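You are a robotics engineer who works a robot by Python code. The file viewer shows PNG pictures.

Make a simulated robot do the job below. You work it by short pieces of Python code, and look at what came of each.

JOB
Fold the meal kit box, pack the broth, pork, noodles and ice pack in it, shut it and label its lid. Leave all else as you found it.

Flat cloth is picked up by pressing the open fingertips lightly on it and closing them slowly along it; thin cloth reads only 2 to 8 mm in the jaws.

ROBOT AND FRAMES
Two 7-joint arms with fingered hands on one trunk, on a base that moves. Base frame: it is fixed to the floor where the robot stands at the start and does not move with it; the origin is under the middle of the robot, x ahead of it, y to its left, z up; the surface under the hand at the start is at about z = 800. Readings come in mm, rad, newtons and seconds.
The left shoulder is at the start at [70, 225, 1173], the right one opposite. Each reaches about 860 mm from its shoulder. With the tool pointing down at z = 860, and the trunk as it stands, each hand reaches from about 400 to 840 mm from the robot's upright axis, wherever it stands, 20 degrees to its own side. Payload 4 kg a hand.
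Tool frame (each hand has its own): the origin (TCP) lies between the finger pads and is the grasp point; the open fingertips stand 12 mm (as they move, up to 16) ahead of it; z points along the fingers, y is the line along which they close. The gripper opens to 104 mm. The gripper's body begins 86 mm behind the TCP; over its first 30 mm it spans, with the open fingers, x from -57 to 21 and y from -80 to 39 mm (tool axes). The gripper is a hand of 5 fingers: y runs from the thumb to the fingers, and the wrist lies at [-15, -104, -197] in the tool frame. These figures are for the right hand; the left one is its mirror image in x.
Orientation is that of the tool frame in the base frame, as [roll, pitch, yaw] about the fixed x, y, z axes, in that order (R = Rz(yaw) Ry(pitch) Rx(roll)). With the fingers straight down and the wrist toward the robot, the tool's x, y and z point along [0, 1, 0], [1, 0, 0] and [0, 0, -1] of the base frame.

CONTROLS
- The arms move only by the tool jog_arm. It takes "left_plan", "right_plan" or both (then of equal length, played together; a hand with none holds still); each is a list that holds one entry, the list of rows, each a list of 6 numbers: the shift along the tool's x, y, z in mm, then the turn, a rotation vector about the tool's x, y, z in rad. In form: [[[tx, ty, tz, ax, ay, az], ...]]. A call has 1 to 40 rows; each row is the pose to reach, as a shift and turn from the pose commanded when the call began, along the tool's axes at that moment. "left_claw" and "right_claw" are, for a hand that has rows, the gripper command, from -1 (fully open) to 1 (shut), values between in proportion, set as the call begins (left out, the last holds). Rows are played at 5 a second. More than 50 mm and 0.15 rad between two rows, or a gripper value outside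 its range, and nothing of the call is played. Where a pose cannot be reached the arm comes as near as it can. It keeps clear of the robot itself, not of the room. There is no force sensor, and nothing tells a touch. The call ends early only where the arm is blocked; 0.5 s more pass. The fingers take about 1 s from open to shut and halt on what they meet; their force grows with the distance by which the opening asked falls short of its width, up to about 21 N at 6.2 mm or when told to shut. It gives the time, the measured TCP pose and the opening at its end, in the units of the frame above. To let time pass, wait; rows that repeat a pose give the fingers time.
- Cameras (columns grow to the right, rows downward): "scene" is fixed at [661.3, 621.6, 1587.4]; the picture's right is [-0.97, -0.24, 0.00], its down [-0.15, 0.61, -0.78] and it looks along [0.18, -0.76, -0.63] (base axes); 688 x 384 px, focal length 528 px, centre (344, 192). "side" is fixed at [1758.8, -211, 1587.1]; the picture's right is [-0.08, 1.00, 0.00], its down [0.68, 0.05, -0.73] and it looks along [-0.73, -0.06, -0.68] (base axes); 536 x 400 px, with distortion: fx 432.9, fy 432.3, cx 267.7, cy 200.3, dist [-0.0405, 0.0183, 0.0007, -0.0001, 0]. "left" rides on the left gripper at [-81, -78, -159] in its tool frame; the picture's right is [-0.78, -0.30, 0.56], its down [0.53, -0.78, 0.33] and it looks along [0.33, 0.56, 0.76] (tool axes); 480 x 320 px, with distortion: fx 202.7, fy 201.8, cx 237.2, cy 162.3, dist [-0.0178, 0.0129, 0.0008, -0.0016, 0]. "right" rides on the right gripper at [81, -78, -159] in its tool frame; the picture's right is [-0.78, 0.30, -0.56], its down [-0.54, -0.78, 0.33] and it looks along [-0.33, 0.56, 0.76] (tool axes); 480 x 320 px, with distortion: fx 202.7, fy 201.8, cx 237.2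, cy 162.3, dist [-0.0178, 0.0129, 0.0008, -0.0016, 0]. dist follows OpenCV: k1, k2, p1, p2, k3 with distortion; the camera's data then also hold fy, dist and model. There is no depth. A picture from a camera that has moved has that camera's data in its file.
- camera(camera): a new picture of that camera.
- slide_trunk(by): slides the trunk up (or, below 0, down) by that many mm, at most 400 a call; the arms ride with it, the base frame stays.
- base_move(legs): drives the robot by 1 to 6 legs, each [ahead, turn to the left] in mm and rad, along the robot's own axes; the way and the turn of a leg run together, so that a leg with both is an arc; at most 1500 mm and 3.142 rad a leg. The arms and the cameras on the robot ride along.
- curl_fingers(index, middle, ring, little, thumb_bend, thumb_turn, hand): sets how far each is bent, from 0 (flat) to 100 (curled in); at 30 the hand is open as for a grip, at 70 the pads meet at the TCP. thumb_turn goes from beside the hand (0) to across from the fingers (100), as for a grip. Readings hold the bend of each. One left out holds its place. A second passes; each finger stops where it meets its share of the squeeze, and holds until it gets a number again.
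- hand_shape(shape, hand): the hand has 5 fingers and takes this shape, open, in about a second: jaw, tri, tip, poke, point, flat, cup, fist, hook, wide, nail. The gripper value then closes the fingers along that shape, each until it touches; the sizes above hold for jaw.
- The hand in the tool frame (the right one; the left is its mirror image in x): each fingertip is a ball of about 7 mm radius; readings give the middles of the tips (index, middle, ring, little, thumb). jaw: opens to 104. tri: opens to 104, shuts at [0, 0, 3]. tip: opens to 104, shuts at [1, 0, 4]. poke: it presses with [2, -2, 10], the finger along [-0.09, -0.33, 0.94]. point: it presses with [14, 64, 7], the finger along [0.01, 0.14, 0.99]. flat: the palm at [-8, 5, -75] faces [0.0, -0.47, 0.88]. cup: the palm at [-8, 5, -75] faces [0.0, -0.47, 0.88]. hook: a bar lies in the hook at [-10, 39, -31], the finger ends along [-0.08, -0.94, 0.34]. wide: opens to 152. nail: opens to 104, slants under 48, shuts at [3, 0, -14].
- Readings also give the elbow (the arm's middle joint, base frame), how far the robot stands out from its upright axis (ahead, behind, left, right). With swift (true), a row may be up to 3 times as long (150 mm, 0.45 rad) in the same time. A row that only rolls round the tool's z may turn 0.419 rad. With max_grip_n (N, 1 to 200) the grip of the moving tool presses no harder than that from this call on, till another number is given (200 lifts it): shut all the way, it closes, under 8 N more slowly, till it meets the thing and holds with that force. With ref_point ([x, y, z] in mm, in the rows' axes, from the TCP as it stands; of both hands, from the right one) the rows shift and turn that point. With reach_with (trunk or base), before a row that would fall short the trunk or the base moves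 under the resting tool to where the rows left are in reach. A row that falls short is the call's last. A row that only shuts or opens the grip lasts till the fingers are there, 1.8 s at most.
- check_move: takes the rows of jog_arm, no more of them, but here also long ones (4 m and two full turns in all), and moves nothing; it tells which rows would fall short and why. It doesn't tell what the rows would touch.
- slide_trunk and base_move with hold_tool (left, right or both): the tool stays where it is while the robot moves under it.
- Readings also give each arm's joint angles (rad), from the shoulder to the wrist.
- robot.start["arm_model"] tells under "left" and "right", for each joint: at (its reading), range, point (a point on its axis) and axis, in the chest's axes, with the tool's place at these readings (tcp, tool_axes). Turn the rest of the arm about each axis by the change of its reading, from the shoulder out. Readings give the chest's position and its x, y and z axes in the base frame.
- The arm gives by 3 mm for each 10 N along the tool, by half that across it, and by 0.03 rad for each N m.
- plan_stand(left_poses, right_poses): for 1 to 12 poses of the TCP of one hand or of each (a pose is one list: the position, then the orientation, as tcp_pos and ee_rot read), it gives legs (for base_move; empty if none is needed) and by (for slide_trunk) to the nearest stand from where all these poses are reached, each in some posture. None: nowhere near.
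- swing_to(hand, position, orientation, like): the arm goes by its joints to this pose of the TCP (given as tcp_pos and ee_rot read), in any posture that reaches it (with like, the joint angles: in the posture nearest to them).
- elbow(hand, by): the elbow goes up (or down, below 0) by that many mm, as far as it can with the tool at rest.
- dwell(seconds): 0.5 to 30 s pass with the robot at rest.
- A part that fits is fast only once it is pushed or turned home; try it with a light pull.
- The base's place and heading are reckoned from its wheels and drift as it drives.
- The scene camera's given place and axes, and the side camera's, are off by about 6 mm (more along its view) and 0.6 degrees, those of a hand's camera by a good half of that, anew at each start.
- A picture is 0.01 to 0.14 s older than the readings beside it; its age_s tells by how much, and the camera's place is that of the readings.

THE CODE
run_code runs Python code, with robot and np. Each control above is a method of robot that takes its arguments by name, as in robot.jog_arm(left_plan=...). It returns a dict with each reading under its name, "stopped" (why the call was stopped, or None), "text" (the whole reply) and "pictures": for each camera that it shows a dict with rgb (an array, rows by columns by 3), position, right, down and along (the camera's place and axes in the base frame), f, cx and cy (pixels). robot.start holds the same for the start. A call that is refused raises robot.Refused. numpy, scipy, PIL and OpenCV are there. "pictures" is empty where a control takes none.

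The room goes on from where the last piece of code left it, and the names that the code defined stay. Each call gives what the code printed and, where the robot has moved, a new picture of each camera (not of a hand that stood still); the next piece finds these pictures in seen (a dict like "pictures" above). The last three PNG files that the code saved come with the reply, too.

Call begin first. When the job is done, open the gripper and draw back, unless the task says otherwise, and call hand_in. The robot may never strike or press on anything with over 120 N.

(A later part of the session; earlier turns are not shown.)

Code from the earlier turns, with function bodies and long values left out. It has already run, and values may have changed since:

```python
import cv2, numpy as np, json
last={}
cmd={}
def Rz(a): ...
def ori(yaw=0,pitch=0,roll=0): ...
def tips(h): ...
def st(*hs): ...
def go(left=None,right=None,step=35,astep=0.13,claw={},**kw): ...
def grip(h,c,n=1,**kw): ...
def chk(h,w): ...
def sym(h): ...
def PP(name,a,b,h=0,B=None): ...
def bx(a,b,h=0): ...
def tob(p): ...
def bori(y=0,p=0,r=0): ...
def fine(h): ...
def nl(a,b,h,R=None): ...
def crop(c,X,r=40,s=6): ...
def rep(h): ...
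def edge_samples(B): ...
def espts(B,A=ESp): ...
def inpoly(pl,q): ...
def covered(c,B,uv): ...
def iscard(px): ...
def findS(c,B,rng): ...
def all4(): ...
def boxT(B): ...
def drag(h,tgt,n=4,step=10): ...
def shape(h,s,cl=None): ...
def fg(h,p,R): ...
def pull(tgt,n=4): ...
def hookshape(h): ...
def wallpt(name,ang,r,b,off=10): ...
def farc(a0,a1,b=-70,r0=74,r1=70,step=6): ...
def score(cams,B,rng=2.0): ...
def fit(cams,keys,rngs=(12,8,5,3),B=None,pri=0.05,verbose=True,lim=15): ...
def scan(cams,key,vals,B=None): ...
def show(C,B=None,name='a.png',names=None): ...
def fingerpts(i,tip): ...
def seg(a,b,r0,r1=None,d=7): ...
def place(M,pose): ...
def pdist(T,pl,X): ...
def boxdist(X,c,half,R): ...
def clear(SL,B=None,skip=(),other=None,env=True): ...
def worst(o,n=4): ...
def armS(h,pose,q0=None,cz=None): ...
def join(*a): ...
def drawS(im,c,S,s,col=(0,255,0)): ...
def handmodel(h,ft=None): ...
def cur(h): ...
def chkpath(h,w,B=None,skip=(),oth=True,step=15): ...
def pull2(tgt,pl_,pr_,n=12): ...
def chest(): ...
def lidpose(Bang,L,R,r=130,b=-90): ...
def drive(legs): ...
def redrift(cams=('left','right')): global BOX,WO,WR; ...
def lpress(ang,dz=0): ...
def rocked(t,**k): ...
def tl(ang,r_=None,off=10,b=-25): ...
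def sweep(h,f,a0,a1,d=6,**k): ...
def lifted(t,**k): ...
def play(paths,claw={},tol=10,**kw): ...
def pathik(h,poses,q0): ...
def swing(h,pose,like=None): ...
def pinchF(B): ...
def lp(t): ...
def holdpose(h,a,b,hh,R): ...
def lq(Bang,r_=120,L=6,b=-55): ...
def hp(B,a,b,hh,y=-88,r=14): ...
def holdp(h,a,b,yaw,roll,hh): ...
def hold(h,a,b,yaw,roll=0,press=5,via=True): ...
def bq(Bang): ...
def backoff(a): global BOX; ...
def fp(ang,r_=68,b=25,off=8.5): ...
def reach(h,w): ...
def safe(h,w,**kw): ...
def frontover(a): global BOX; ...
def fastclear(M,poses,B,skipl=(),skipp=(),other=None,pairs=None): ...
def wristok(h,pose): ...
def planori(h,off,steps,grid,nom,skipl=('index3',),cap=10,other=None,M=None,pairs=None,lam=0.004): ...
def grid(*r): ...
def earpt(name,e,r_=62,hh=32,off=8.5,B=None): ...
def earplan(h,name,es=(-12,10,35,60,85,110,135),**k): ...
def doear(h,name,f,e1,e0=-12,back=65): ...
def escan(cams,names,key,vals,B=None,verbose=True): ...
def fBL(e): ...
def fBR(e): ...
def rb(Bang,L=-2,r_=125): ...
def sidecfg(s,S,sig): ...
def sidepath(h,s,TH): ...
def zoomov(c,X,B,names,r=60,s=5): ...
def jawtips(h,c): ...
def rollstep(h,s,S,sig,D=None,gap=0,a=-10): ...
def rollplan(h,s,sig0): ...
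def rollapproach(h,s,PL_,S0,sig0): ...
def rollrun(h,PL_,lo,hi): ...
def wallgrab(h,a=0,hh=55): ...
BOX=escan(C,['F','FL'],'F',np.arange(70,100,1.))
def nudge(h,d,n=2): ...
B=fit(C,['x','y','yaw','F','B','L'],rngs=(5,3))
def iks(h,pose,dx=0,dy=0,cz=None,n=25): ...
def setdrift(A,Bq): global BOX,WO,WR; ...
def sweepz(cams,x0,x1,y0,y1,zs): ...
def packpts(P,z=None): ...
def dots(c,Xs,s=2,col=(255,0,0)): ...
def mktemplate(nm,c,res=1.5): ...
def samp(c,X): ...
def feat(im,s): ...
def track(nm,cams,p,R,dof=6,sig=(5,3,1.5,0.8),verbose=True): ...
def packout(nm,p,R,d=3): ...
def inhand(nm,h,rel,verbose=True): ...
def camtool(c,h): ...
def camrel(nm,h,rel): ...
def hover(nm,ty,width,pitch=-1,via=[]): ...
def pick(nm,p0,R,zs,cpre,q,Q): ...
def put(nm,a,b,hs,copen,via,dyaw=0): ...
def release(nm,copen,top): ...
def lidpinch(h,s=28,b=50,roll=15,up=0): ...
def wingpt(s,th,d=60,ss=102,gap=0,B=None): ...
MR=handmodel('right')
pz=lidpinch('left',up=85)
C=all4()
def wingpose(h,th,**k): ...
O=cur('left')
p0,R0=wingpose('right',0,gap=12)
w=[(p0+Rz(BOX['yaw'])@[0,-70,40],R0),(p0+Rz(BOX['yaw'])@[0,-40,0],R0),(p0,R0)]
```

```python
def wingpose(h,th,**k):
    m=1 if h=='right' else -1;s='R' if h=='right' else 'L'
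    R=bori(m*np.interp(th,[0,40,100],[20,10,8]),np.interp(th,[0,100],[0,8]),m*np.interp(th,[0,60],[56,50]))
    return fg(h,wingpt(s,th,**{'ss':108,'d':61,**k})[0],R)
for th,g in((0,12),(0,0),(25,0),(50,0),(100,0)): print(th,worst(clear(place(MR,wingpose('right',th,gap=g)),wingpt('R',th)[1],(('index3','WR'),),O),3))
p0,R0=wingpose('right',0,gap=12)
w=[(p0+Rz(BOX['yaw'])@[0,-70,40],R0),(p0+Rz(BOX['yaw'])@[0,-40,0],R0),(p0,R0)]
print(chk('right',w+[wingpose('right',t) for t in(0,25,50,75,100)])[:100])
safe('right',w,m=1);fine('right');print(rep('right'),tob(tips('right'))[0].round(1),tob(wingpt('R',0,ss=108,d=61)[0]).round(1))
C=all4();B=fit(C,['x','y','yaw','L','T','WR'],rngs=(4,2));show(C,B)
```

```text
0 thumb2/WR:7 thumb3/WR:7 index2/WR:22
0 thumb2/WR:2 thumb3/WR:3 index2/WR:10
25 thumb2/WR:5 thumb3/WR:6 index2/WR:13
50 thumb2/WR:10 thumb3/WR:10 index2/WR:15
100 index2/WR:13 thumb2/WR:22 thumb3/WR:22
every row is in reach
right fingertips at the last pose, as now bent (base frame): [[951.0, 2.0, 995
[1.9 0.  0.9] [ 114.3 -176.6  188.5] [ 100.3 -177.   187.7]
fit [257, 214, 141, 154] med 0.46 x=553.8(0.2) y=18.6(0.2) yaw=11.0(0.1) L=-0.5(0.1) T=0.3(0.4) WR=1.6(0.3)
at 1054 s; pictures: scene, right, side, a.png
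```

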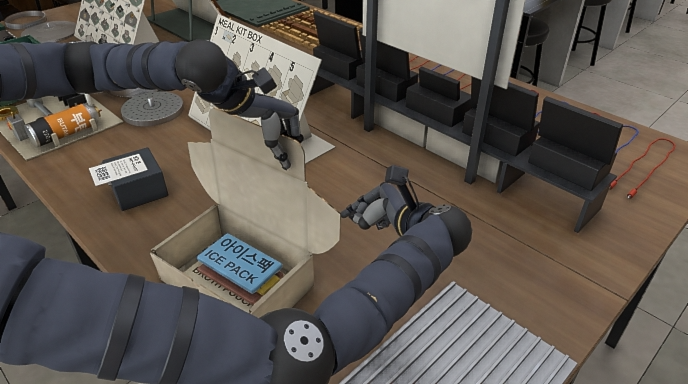

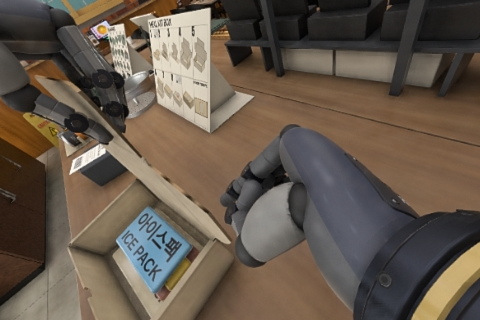

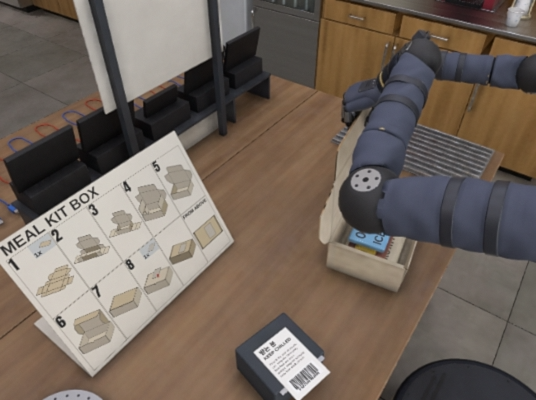

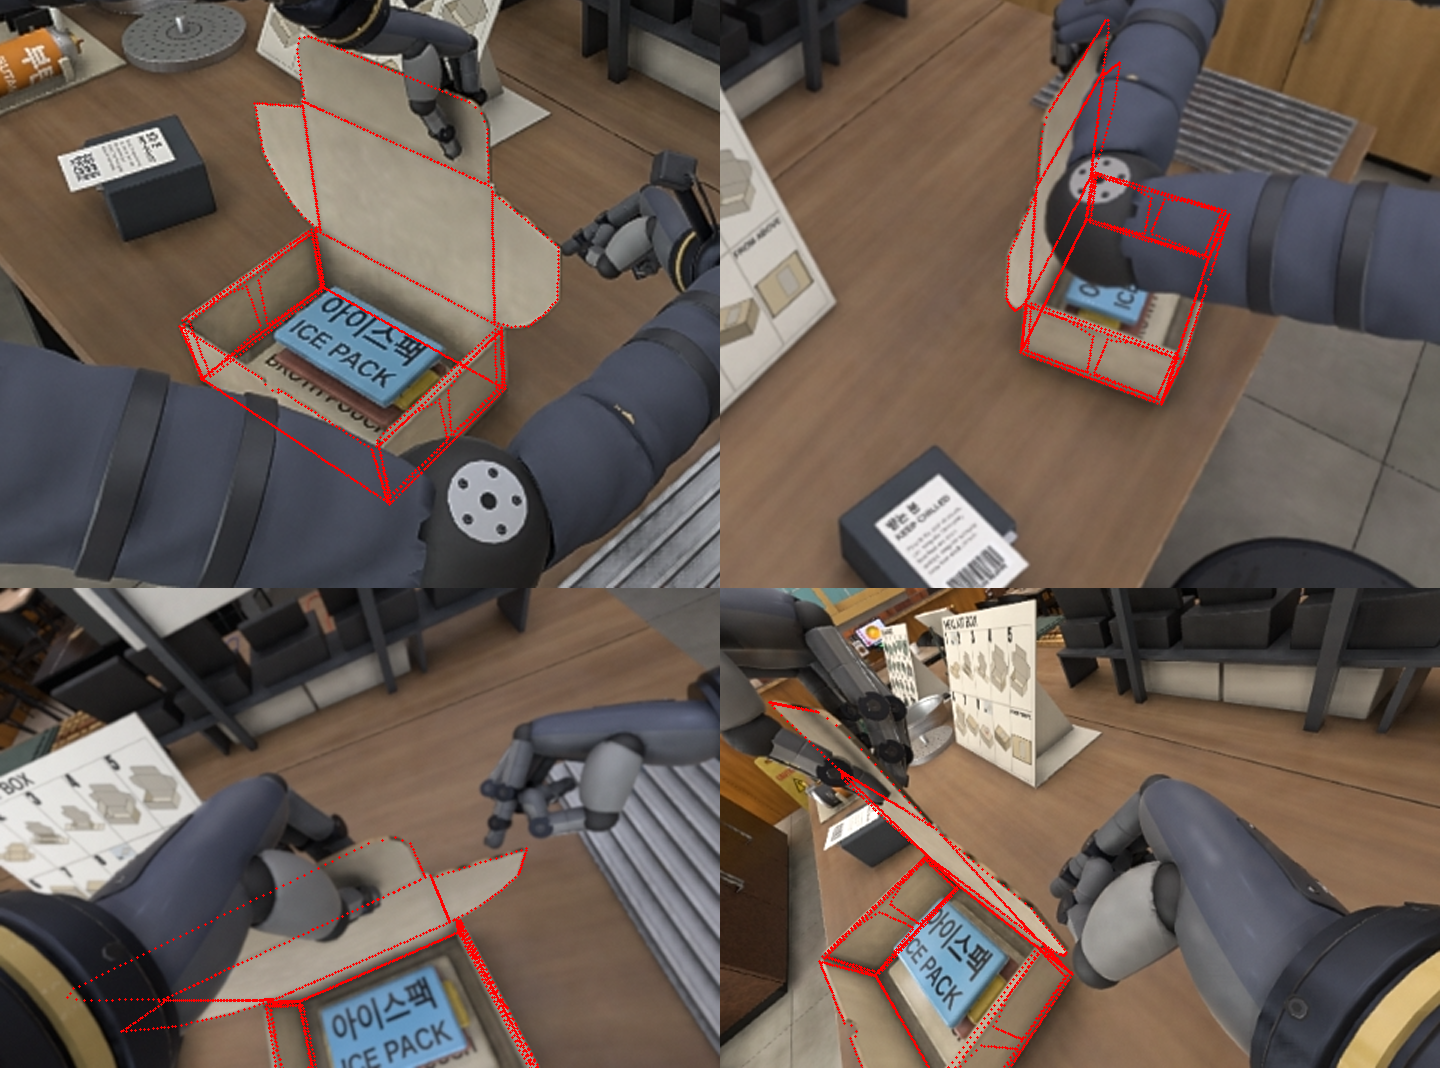

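```python
BOX.update({k:B[k] for k in('x','y','yaw','L','T')})
go(right=wingpose('right',0),step=8)
sweep('right',lambda t:wingpose('right',t),0,45,d=6);print(rep('right'),rep('left'))
C=all4();B=escan(C,['WR'],'WR',np.arange(10,60,1.));B=fit(C,['x','y','yaw','L','T','WR'],B=B,rngs=(6,4,2));show(C,B)
```

```text
[ 0.2 -0.2  2.1] [0.  0.6 0.5]
WR 42.0 peak 1.46
fit [290, 219, 130, 168] med 0.42 x=553.2(0.1) y=18.9(0.2) yaw=10.9(0.1) L=-0.6(0.1) T=-2.6(0.5) WR=40.5(0.4)
at 1057 s; pictures: scene, right, side, a.png
```

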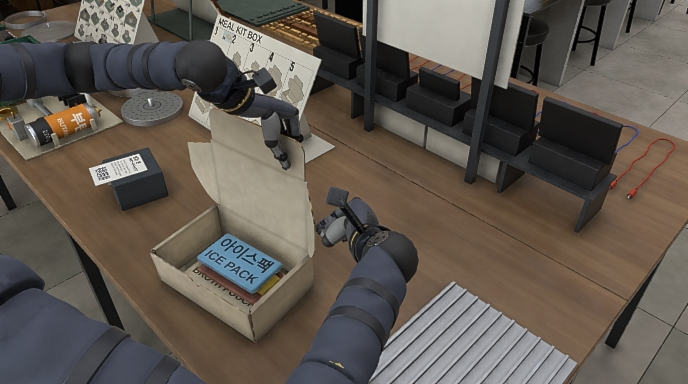

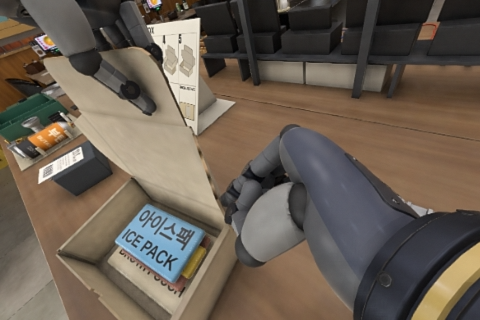

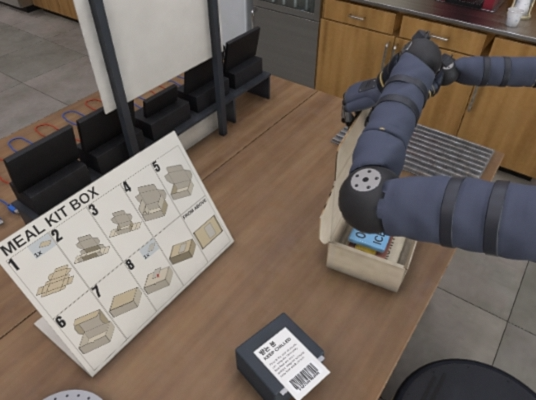

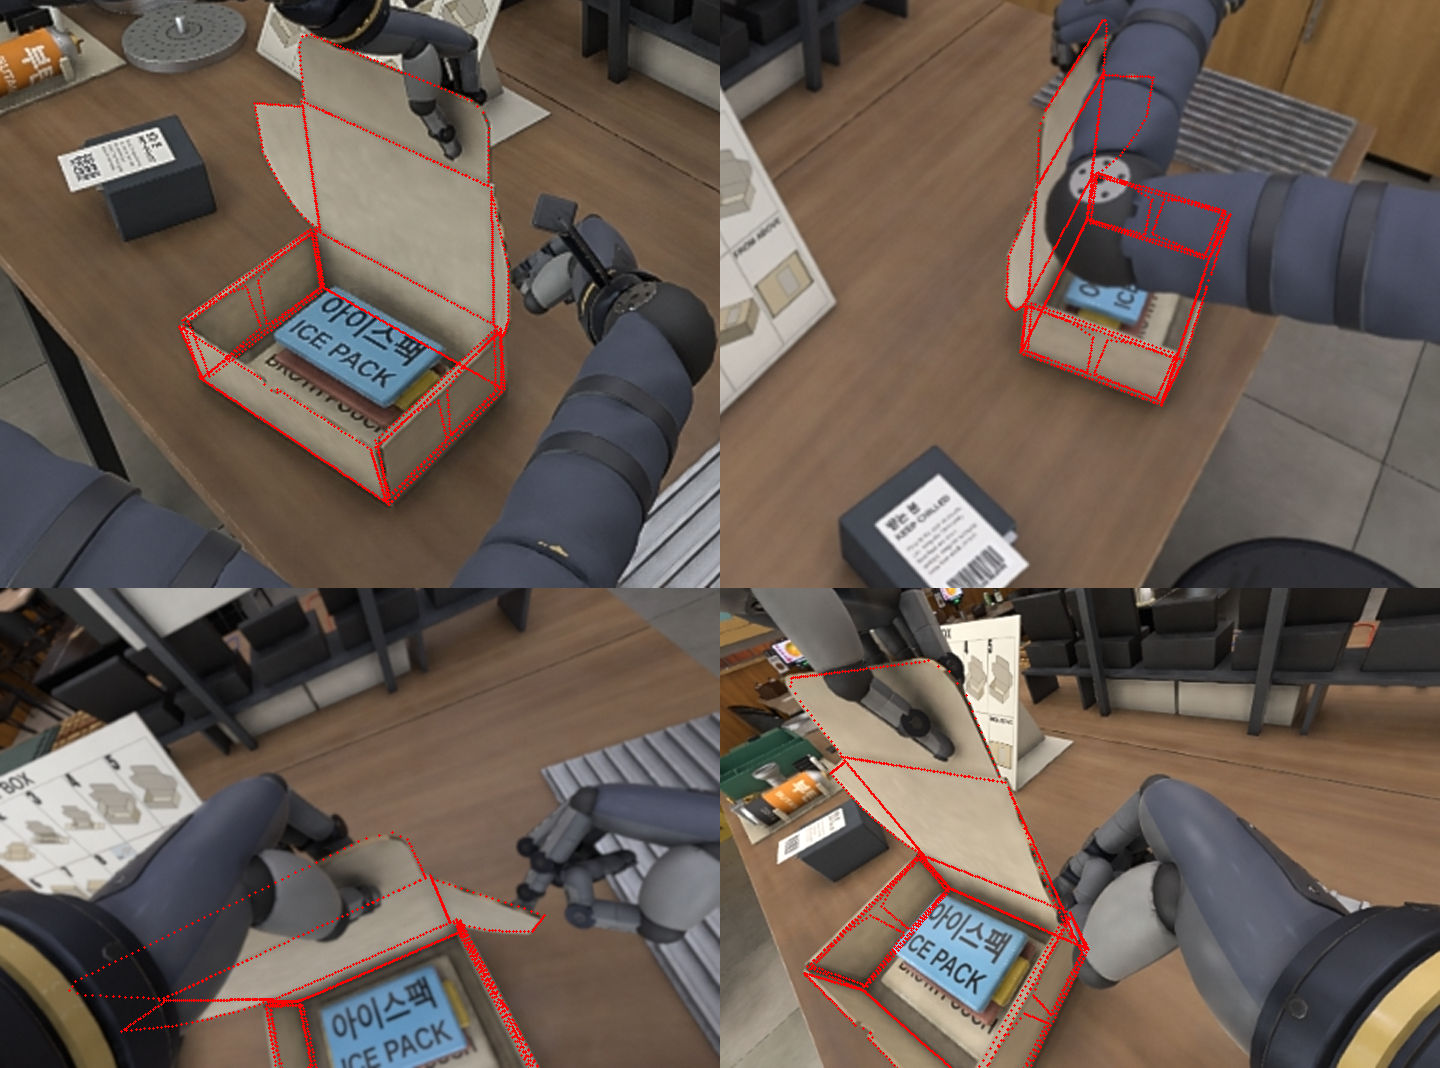

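```python
sweep('right',lambda t:wingpose('right',t),45,106,d=6);print(rep('right'),rep('left'))
C=all4();B=escan(C,['WR'],'WR',np.arange(80,120,1.),B);B=fit(C,['x','y','yaw','L','T','WR'],B=B,rngs=(4,2))
sweep('right',lambda t:wingpose('right',t),106,45,d=10)
p,R=cmd['right'];go(right=(p+Rz(BOX['yaw'])@[0,-50,20],R))
C=all4();B=escan(C,['WR'],'WR',np.arange(40,100,1.),B);B=fit(C,['x','y','yaw','L','T','WR'],B=B,rngs=(4,2));show(C,B)
```

```text
[ 1.  -0.9  1.1] [0.3 0.4 0.3]
WR 98.0 peak 1.11
fit [273, 215, 97, 130] med 0.43 x=553.2(0.2) y=19.0(0.2) yaw=10.8(0.1) L=-0.5(0.2) T=-3.0(0.6) WR=98.0(20.0)
WR 64.0 peak 1.46
fit [304, 217, 122, 179] med 0.4 x=553.5(0.1) y=18.6(0.2) yaw=11.0(0.1) L=-0.7(0.1) T=-2.1(0.6) WR=66.9(0.4)
at 1063 s; pictures: scene, right, side, a.png
```

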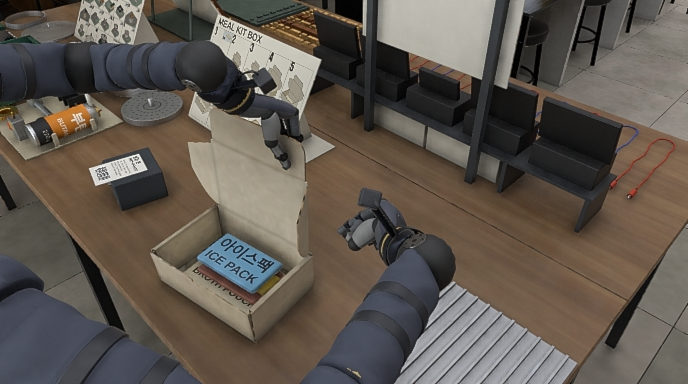

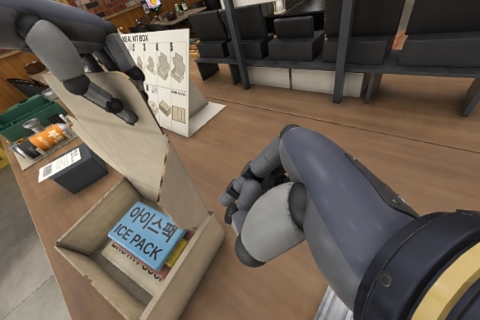

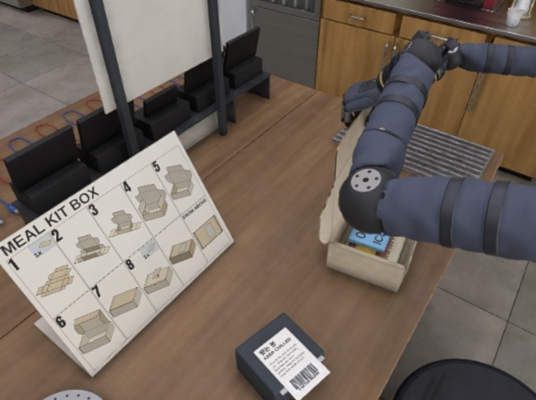

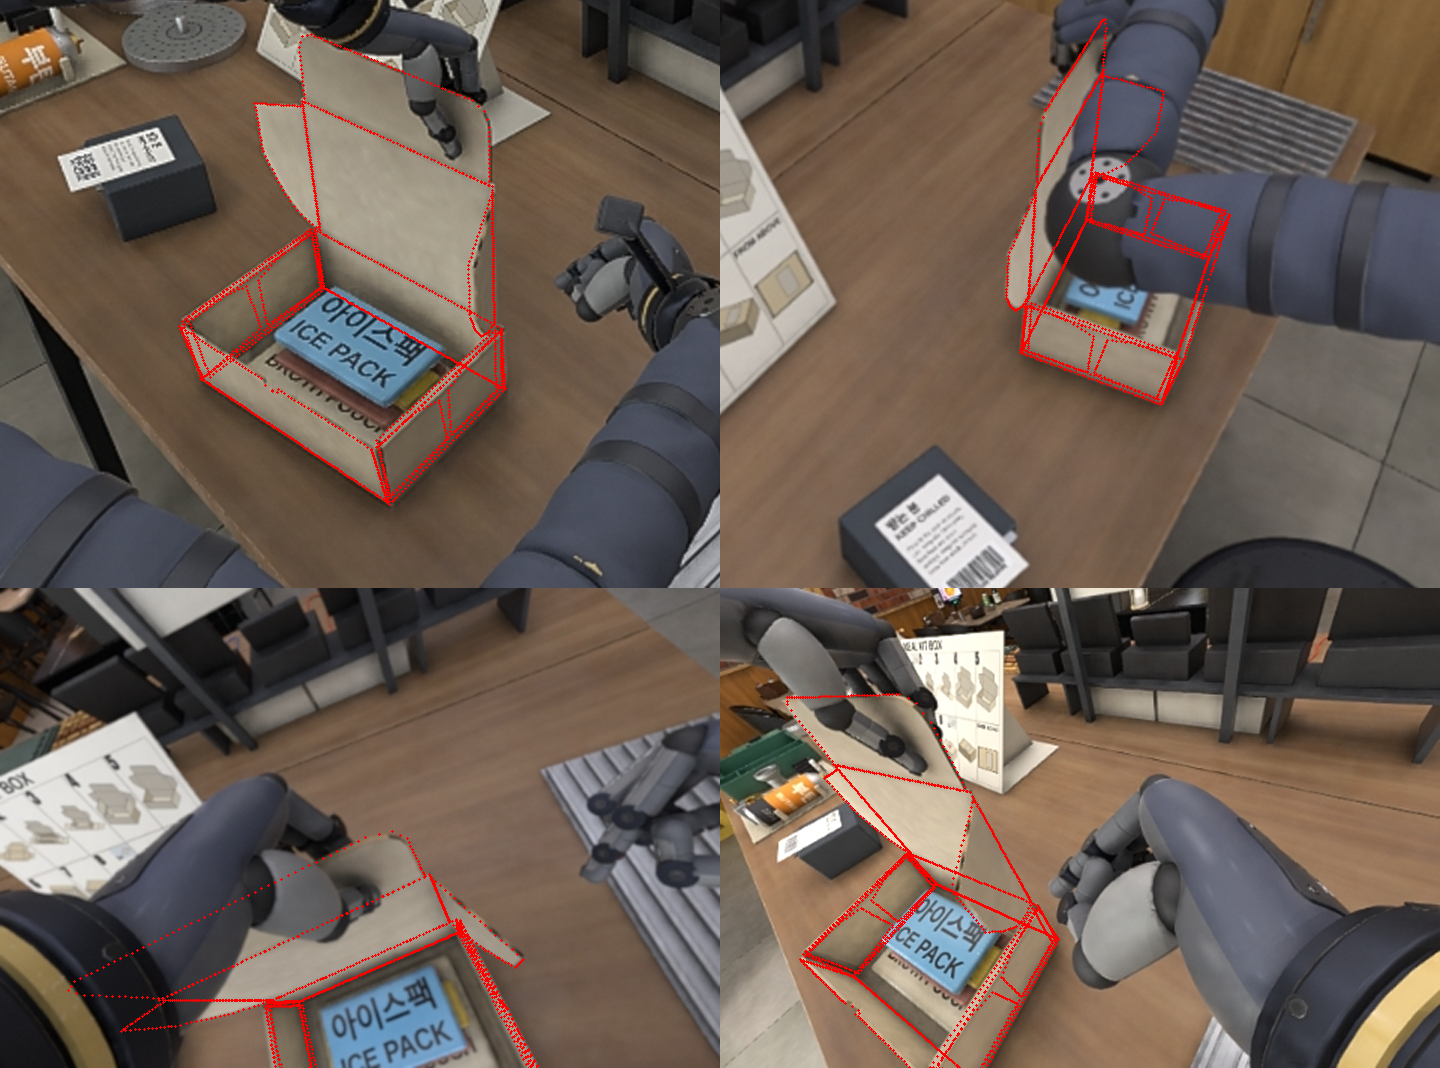

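```python
BOX.update({k:B[k] for k in('x','y','yaw','L','WR')});BOX['T']=-1
grip('left',0.0,3)
p,R=cmd['left'];safe('left',[(p+[0,0,85],R)],m=-5)
p0,R0=wingpose('left',0,gap=12)
safe('left',[(bx(90,190,370),bori(0,0,-25)),(p0+Rz(BOX['yaw'])@[0,80,60],R0)])
shape('left','poke');print(last['left_fingertips'])
shape('right','jaw',0.0)
p,R=cmd['right']
w=[(p+[0,0,120],bori(5,0,35)),(bx(90,-130,365),bori(0,0,20)),lidpinch('right',b=72,up=85)]
print(chk('right',w+[lidpinch('right',b=72)])[:300])
safe('right',w);fine('right');safe('right',[lidpinch('right',b=72)],step=20);fine('right')
print(tob(tips('right')).round(1).tolist());st()
C=all4();B=fit(C,['x','y','yaw','L','T','WL'],rngs=(4,2));show(C,B)
```

```text
[[-2.3, 1.4, 3.3], [8.5, -4.1, -46.9], [25.2, -6.4, -55.6], [36.5, -8.5, -60.6], [-6.7, -2.4, -40.9]]
every row is in reach
right fingertips at the last pose, as now bent (base frame): [[1101.0, -157.0, 1066.0], [1086.0, -151.0, 1061.0], [1070.0, -147.0, 1061.0], [1051.0, -143.0, 1068.0], [1118.0, -92.0, 1069.0]]
[[128.7, 78.6, 262.8], [128.6, 62.0, 258.4], [129.3, 45.6, 259.5], [132.1, 26.8, 266.0], [61.9, 71.9, 266.3]]
left p [ 613.6  295.1 1047.8] ori [ -9.1  -0.4 -55.8] err [-1.  -0.7  0.2] [ 0.3  0.4 -0.2] w 0.0 q [ 0.56  1.29 -0.76  1.75  2.27 -0.66  0.03]
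right p [ 633.7  106.8 1069.3] ori [11.5 -3.3 14.8] err [-0.3 -0.8  0.7] [-0.2  0.1  0.5] w 52.6 q [ 1.41  0.32 -1.42  1.74  0.96 -1.26  1.32]
fit [144, 333, 308, 111] med 0.53 x=552.9(0.2) y=18.3(0.2) yaw=10.7(0.1) L=-0.7(0.1) T=0.2(0.4) WL=-0.3(0.3)
at 1079 s; pictures: scene, right, left, side, a.png
```

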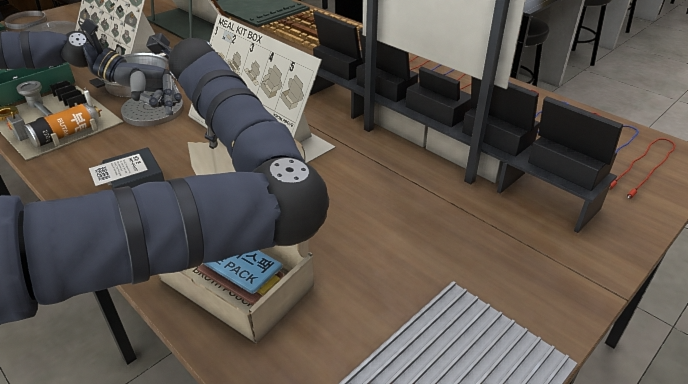

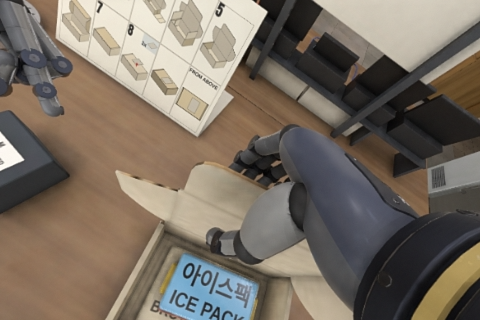

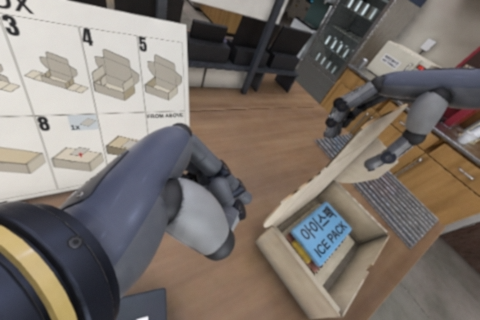

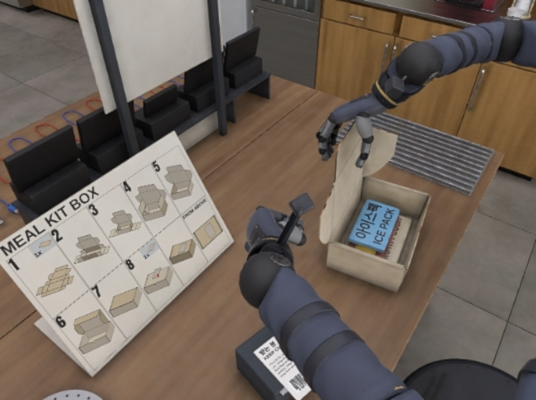

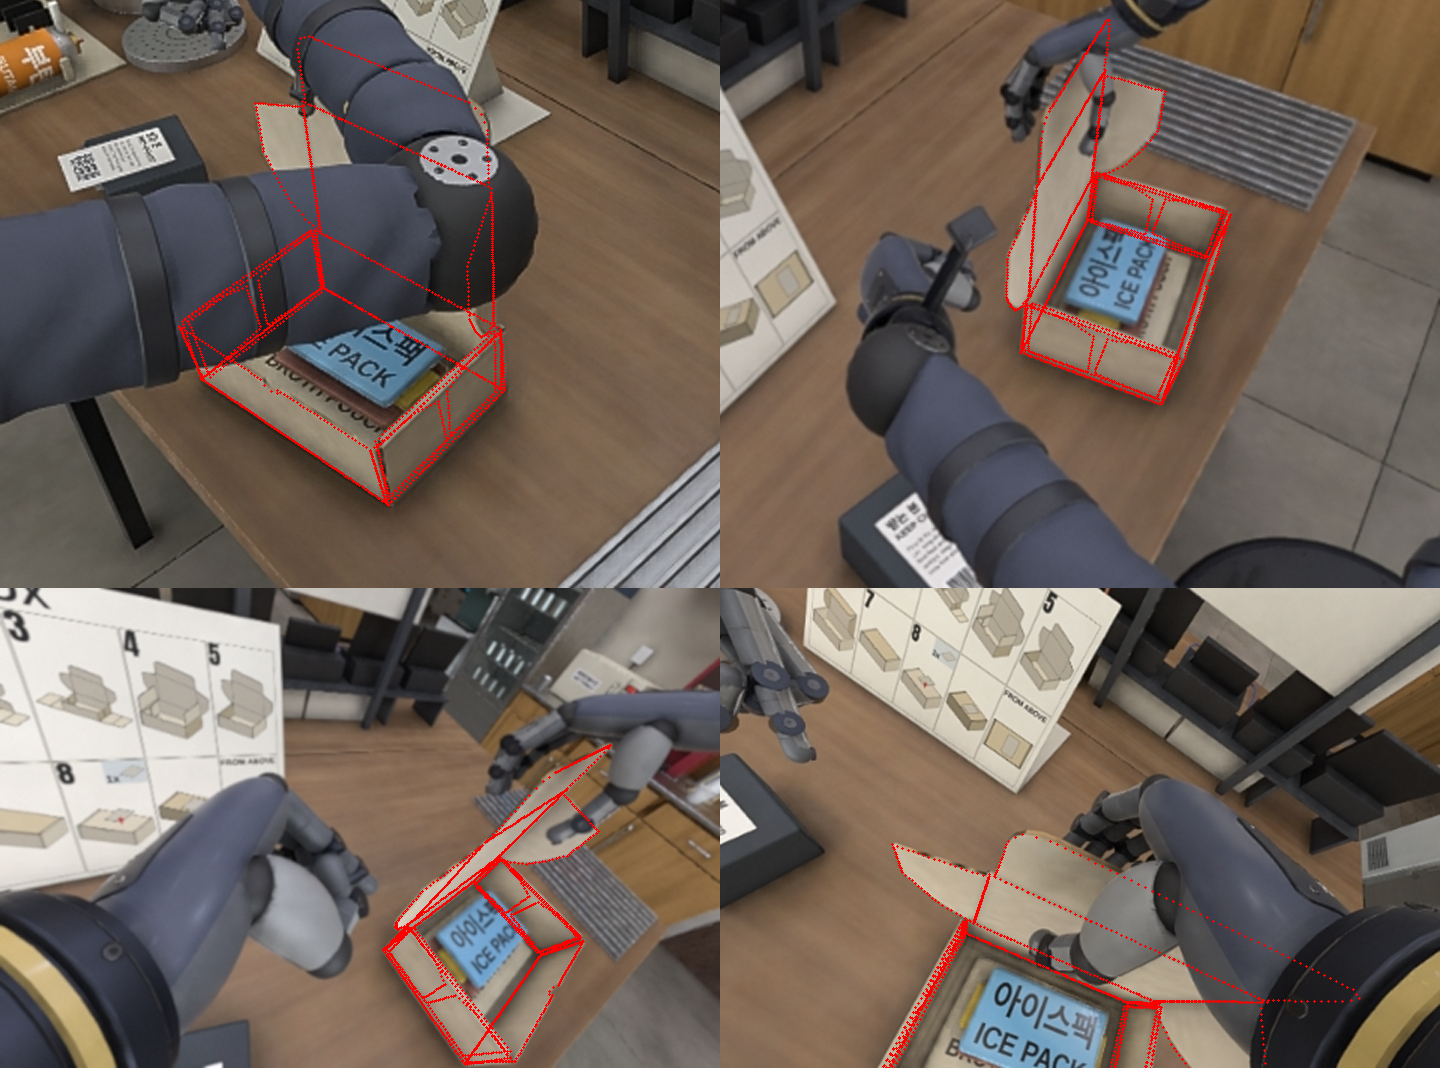

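```python
grip('right',0.6,2);grip('right',1,4);print(last['right_grip_width'],rep('right'))
p0,R0=wingpose('left',0,gap=12)
w=[(p0+Rz(BOX['yaw'])@[0,40,0],R0),(p0,R0)]
reach('left',w+[wingpose('left',t) for t in(0,25,50,75,106)])
safe('left',w,m=1);fine('left');print(rep('left'),tob(tips('left'))[0].round(1))
go(left=wingpose('left',0),step=8)
sweep('left',lambda t:wingpose('left',t),0,50,d=6);print(rep('left'),rep('right'))
C=all4();B=escan(C,['WL'],'WL',np.arange(10,65,1.));B=fit(C,['x','y','yaw','L','T','WL'],B=B,rngs=(4,2))
if abs(B['WL']-47)<9 and abs(B['yaw']-BOX['yaw'])<2:
    sweep('left',lambda t:wingpose('left',t),50,106,d=6);print(rep('left'),rep('right'))
    sweep('left',lambda t:wingpose('left',t),106,45,d=10)
    p,R=cmd['left'];go(left=(p+Rz(BOX['yaw'])@[0,50,20],R))
    C=all4();B=escan(C,['WL'],'WL',np.arange(40,100,1.),B);B=fit(C,['x','y','yaw','L','T','WL','WR'],B=B,rngs=(4,2))
show(C,B)
```

```text
0.0 [-0.5 -0.7  0.5]
[ 0.9  1.4 -1.3] [111.3 178.3 185.3]
[2.5 0.6 0.4] [-0.9 -0.7  0.7]
WL 46.0 peak 1.28
fit [160, 231, 235, 97] med 0.58 x=553.3(0.1) y=16.4(0.2) yaw=10.9(0.1) L=-0.6(0.1) T=-1.4(0.7) WL=45.9(0.5)
[ 0.3 -1.   0.8] [-0.7 -1.   0.8]
WL 65.0 peak 1.26
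fit [141, 241, 282, 95] med 0.56 x=552.7(0.2) y=19.5(0.2) yaw=9.9(0.1) L=-0.0(0.1) T=0.8(0.5) WL=67.6(0.4) WR=60.8(0.9)
at 1093 s; pictures: scene, right, left, side, a.png
```

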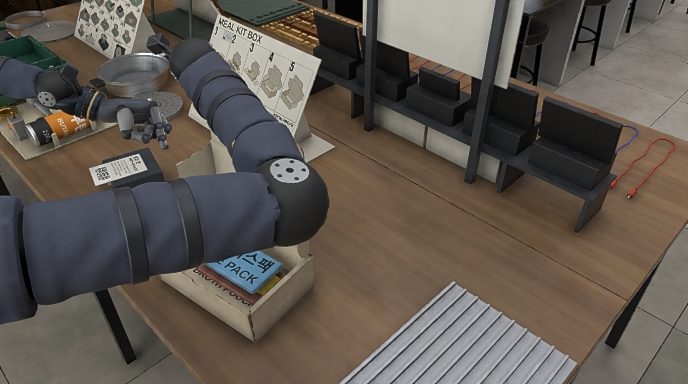

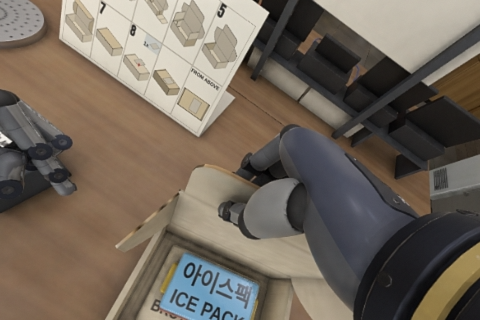

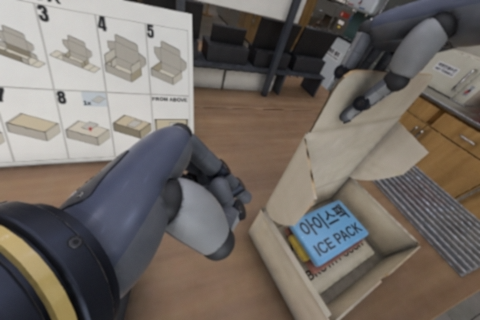

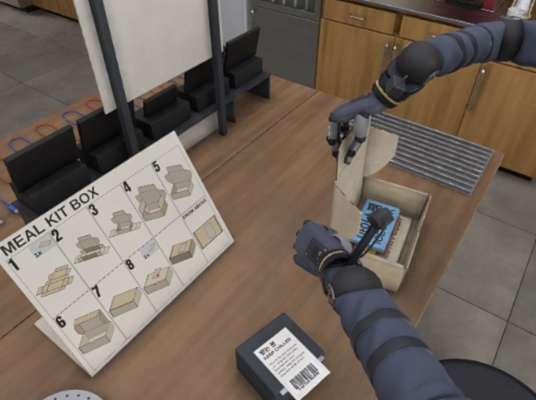

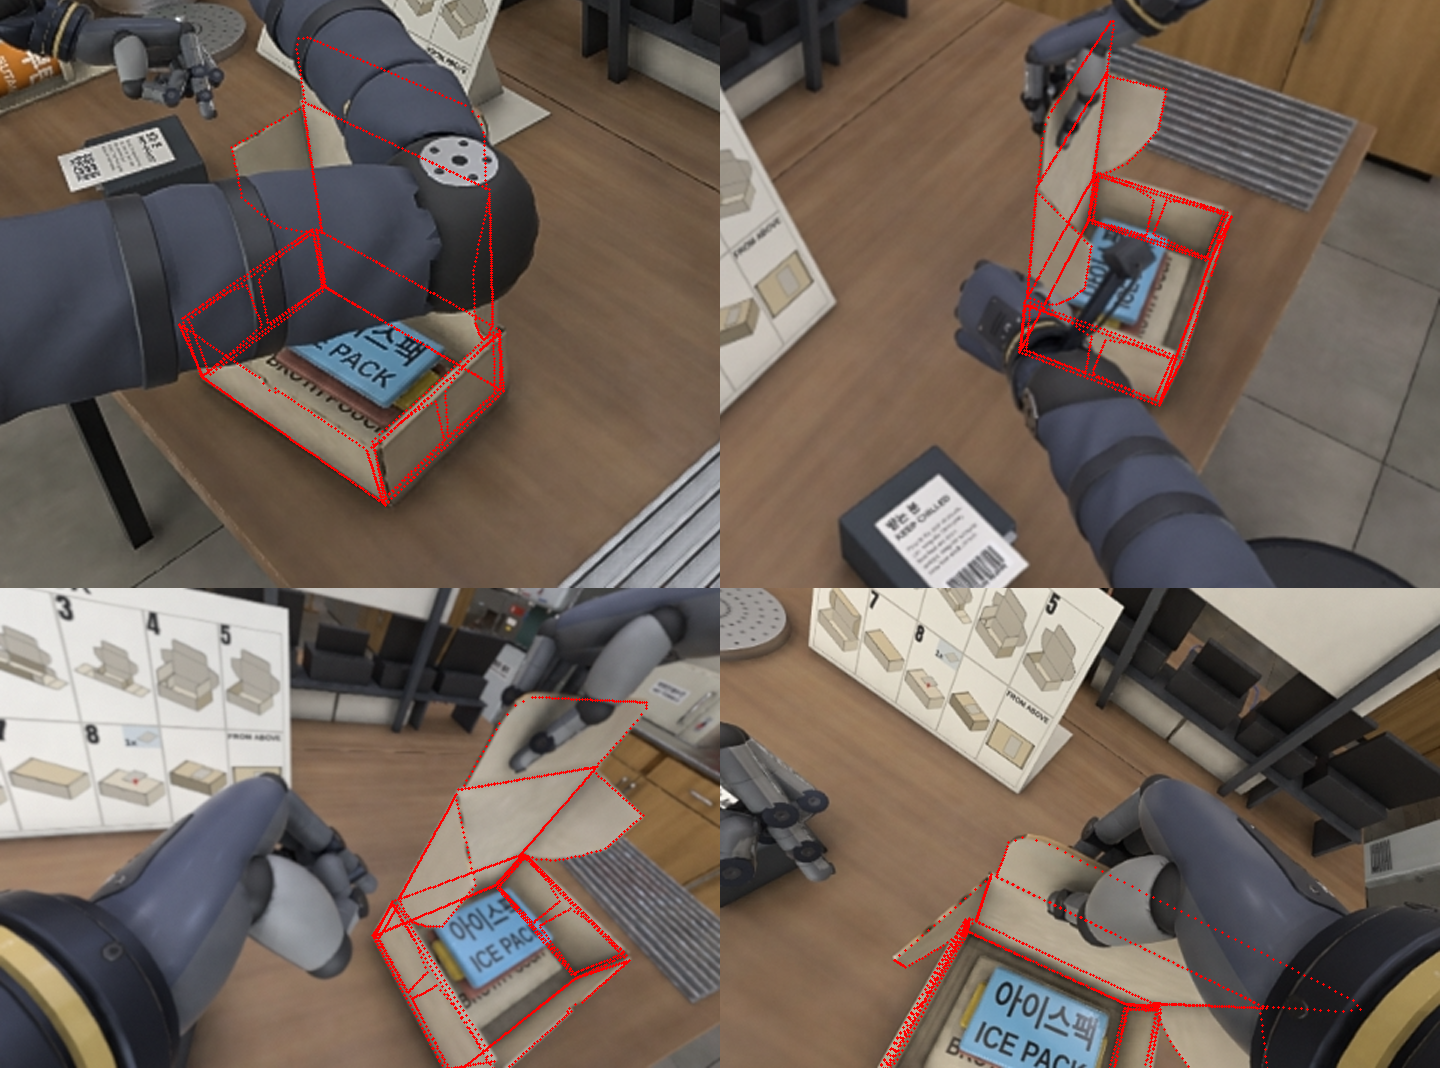

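```python
BOX.update({k:B[k] for k in('x','y','yaw','WL','WR')});BOX.update(L=-0.5,T=0)
grip('right',0.0,3);p,R=cmd['right'];safe('right',[(p+[0,0,85],R)],m=-5)
shape('right','poke');MR=handmodel('right');ML=handmodel('left')
LT=7
def anvil(th,gap=0):
    s=np.interp(th,[0,45,90,110],[140,140,118,106]);B={**BOX,'L':LT,'T':th}
    return fg('left',PP('L',162.5+s,25,8.5+gap,B),bori(78,0,-93))
def tuckpush(th,gap=0,L=LT,r=62):
    B={**BOX,'L':L,'T':th};return fg('right',PP('T',321+r,10,-8.5-gap,B),bori(5,np.interp(th,[0,40,110],[-5,5,30]),12))
for th in(0,20,45,70,90,100,110):
    B_={**BOX,'L':LT,'T':th};A=place(ML,anvil(th));Pp=place(MR,tuckpush(th))
    print(th,'anvil',worst(clear(A,B_,(('index3','L'),),Pp),3),'| push',worst(clear(Pp,B_,(('index3','T'),)),3))
print(iks('left',anvil(0),n=15)[:3]);print(iks('right',tuckpush(0),n=10)[:2]);st()
```

```text
0 anvil index3/T:12 index2/L:18 index2/T:23 | push thumb2/T:5 thumb3/T:6 index2/T:10
20 anvil index3/T:12 index2/L:18 index2/T:23 | push thumb2/T:8 thumb3/T:8 index2/T:14
45 anvil index3/T:12 index2/L:18 index2/T:23 | push thumb2/T:12 thumb3/T:13 index2/T:18
70 anvil index2/L:18 index3/T:24 thumb2/L:27 | push thumb2/T:17 thumb3/T:17 index2/T:20
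90 anvil index2/L:18 thumb1/T:21 index1/T:22 | push thumb2/T:20 thumb3/T:21 index2/T:21
100 anvil cam/other:11 thumb1/T:14 index1/T:15 | push index2/T:21 thumb2/T:22 thumb3/T:23
110 anvil cam/other:-0 thumb1/T:8 index1/T:9 | push index2/T:21 thumb2/T:24 thumb3/T:24
[(np.float64(0.25), array([ 0.11, -0.15, -0.88,  1.57,  1.53,  1.52, -0.15]), array([223., 202., 955.])), (np.float64(0.03), array([-0.1 , -0.37, -0.61,  1.57,  1.21,  1.2 , -0.09]), array([159., 138., 972.]))]
[(np.float64(0.66), array([ 1.9 ,  0.47, -1.88,  1.85,  1.35, -0.93,  1.3 ]), array([ 449., -321., 1368.])), (np.float64(0.45), array([ 1.19,  0.39, -1.02,  1.85,  0.94, -1.56,  1.  ]), array([ 455., -298., 1170.]))]
left p [ 566.1  245.9 1009.8] ori [  1.4   3.8 -51.6] err [ 0.6  2.  -1.3] [-0.1 -0.2  0.3] w 0.0 q [ 0.62  1.43 -1.12  2.12  1.21 -0.12  1.05]
right p [ 632.2  107.6 1153.1] ori [11.5 -3.2 14.9] err [-1.8 -0.  -0.5] [-0.2  0.1  0.5] w 0.0 q [ 1.54  0.3  -1.31  1.72  1.11 -1.39  1.27]
at 1098 s; pictures: scene, right, side
```

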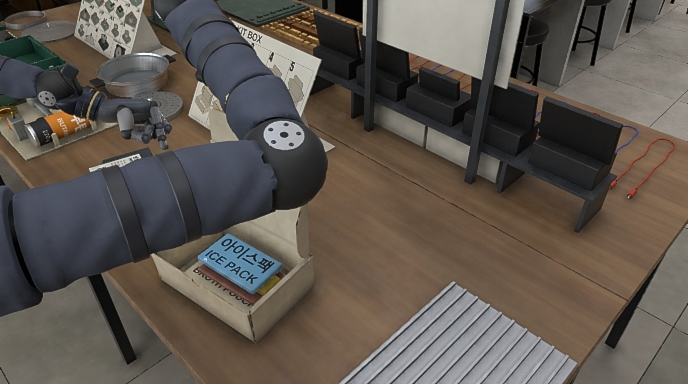

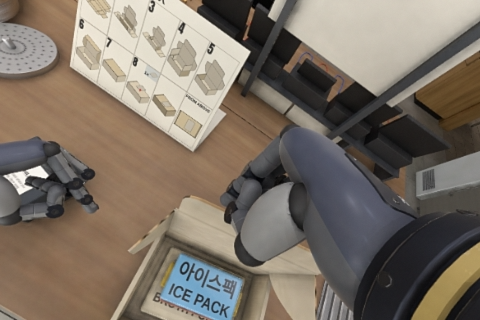

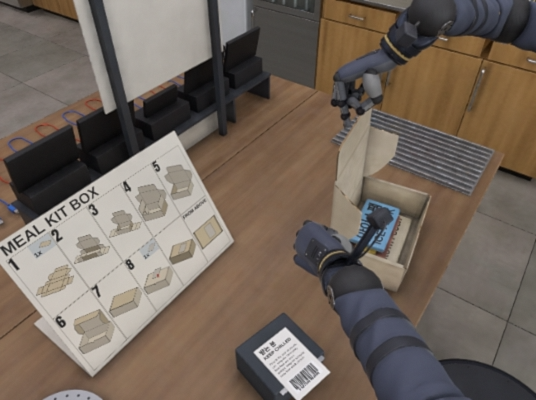

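```python
def anvil(th,gap=0,o=(62,0,-90),b=35):
    s=np.interp(th,[0,45,90,110],[140,140,118,106]);B={**BOX,'L':LT,'T':th}
    return fg('left',PP('L',162.5+s,b,8.5+gap,B),bori(*o))
def tuckpush(th,gap=0,L=LT,r=62):
    B={**BOX,'L':L,'T':th};return fg('right',PP('T',321+r,5,-8.5-gap,B),bori(15,np.interp(th,[0,40,110],[-8,0,5]),15))
for o in[(70,0,-90),(60,0,-90),(50,0,-90),(60,0,-80),(60,15,-85),(60,-15,-90),(40,30,-70)]:
    res=[]
    for th in(0,110):
        B_={**BOX,'L':LT,'T':th};A=place(ML,anvil(th,o=o));Pp=place(MR,tuckpush(th));res.append(worst(clear(A,B_,(('index3','L'),),Pp),2))
    k=iks('left',anvil(0,o=o),n=12);print(o,res,k[:1])
for th in(0,40,110): print(worst(clear(place(MR,tuckpush(th)),{**BOX,'L':LT,'T':th},(('index3','T'),)),3),iks('right',tuckpush(th),n=8)[:1])
```

```text
(70, 0, -90) ['index3/T:12 index2/L:16', 'index1/T:4 thumb1/T:5'] [(np.float64(0.32), array([ 0.32,  0.11, -1.16,  1.74,  1.89,  1.69, -0.19]), array([286., 285., 965.]))]
(60, 0, -90) ['index3/T:12 index2/L:14', 'palm/T:3 index1/T:4'] [(np.float64(0.52), array([ 0.26,  0.22, -1.12,  1.85,  1.92,  1.49, -0.19]), array([269., 320., 963.]))]
(50, 0, -90) ['middle1/L:8 middle2/L:8', 'palm/T:4 thumb1/T:5'] [(np.float64(0.57), array([ 0.04,  0.2 , -0.87,  1.94,  1.87,  1.07, -0.27]), array([203., 320., 950.]))]
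(60, 0, -80) ['index3/T:13 index2/L:13', 'index1/T:-10 palm/T:-8'] [(np.float64(0.51), array([ 0.23,  0.18, -1.04,  1.94,  2.04,  1.5 , -0.44]), array([260., 307., 959.]))]
(60, 15, -85) ['index3/T:12 index2/L:14', 'index1/T:-10 palm/T:-5'] [(np.float64(0.25), array([-0.18, -0.15, -0.6 ,  1.83,  1.39,  0.85, -0.44]), array([130., 207., 954.]))]
(60, -15, -90) ['index3/T:12 index2/L:14', 'thumb1/T:-6 thumb2/T:-4'] [(np.float64(0.53), array([ 0.15,  0.13, -0.97,  1.92,  2.  ,  1.39, -0.15]), array([235., 293., 952.]))]
(40, 30, -70) ['little1/WL:-1 middle1/T:2', 'middle1/T:-11 palm/T:-11'] [(np.float64(0.48), array([-0.14,  0.08, -0.62,  2.01,  1.8 ,  0.68, -0.99]), array([145., 283., 947.]))]
thumb2/T:5 thumb3/T:6 index2/T:11 [(np.float64(0.75), array([ 1.46,  0.52, -1.34,  1.76,  1.31, -1.24,  0.88]), array([ 456., -334., 1248.]))]
thumb2/T:13 thumb3/T:13 index2/T:19 [(np.float64(0.48), array([ 1.15,  0.57, -1.07,  2.03, -2.13,  1.35, -2.21]), array([ 427., -350., 1168.]))]
index2/T:16 ring1/T:19 ring2/T:20 [(np.float64(0.36), array([ 0.9 ,  0.63, -1.07,  2.15,  0.74, -1.23,  0.93]), array([ 383., -366., 1110.]))]
at 1098 s; pictures: none, as the robot has not moved
```

```python
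def anvil(th,gap=0,o=(60,0,-93),b=35):
    s=np.interp(th,[0,45,90,110],[142,140,116,100]);B={**BOX,'L':LT,'T':th}
    return fg('left',PP('L',162.5+s,b,8.5+gap,B),bori(*o))
pa,Ra=anvil(0)
w=[(bx(-25,230,215),bori(10,0,-65)),(bx(-45,110,220),bori(40,0,-85)),(pa+Rz(BOX['yaw'])@[-60,10,0],Ra),(pa,Ra)]
print(chk('left',w+[anvil(t) for t in(45,90,110)])[:300]);print(worst(chkpath('left',w),4))
safe('left',w);fine('left')
pp,Rp=tuckpush(0,gap=14,L=-0.5)
w=[(pp+[0,0,55],Rp),(pp,Rp)]
print(chk('right',w+[tuckpush(t) for t in(0,25,50,80,110)])[:300])
safe('right',w,m=2);fine('right');st()
C=all4();B=fit(C,['x','y','yaw','L','T','WL','WR'],rngs=(4,2));show(C,B)
```

```text
left hand would fall short: row 7 (row 7: joint 7 at its end (1 is at the shoulder); short by 17.0 mm and 0.017 rad; another posture of the arm reaches the last pose; with reach_with the robot looks for a place from which the rows are in reach)
left fingertips at the last pose, as now bent (base fra
index3/L:18 index3/T:24 middle1/WL:31 index2/L:32
every row is in reach
right fingertips at the last pose, as now bent (base frame): [[1070.0, -20.0, 1023.0], [1047.0, -10.0, 1068.0], [1030.0, -5.0, 1072.0], [1017.0, -1.0, 1075.0], [1063.0, -13.0, 1066.0]]
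left p [ 607.4   64.3 1021.2] ori [ 70.3  -0.  -93. ] err [-1.9 -1.5  1.3] [-0.   0.   0.3] w 0.0 q [-0.01  0.02 -0.81  1.82 -1.51 -1.14  2.95]
right p [ 669.4   42.1 1104.2] ori [25.1 -8.2 14.8] err [-0.2 -0.   0. ] [-0.2  0.1  0.2] w 0.0 q [ 1.43  0.42 -1.28  1.56  1.3  -1.26  0.75]
fit [122, 306, 27, 88] med 0.37 x=553.6(0.2) y=17.6(0.3) yaw=10.3(0.1) L=0.4(0.1) T=-1.0(0.4) WL=62.2(0.8) WR=62.7(0.9)
at 1106 s; pictures: scene, right, left, side, a.png
```

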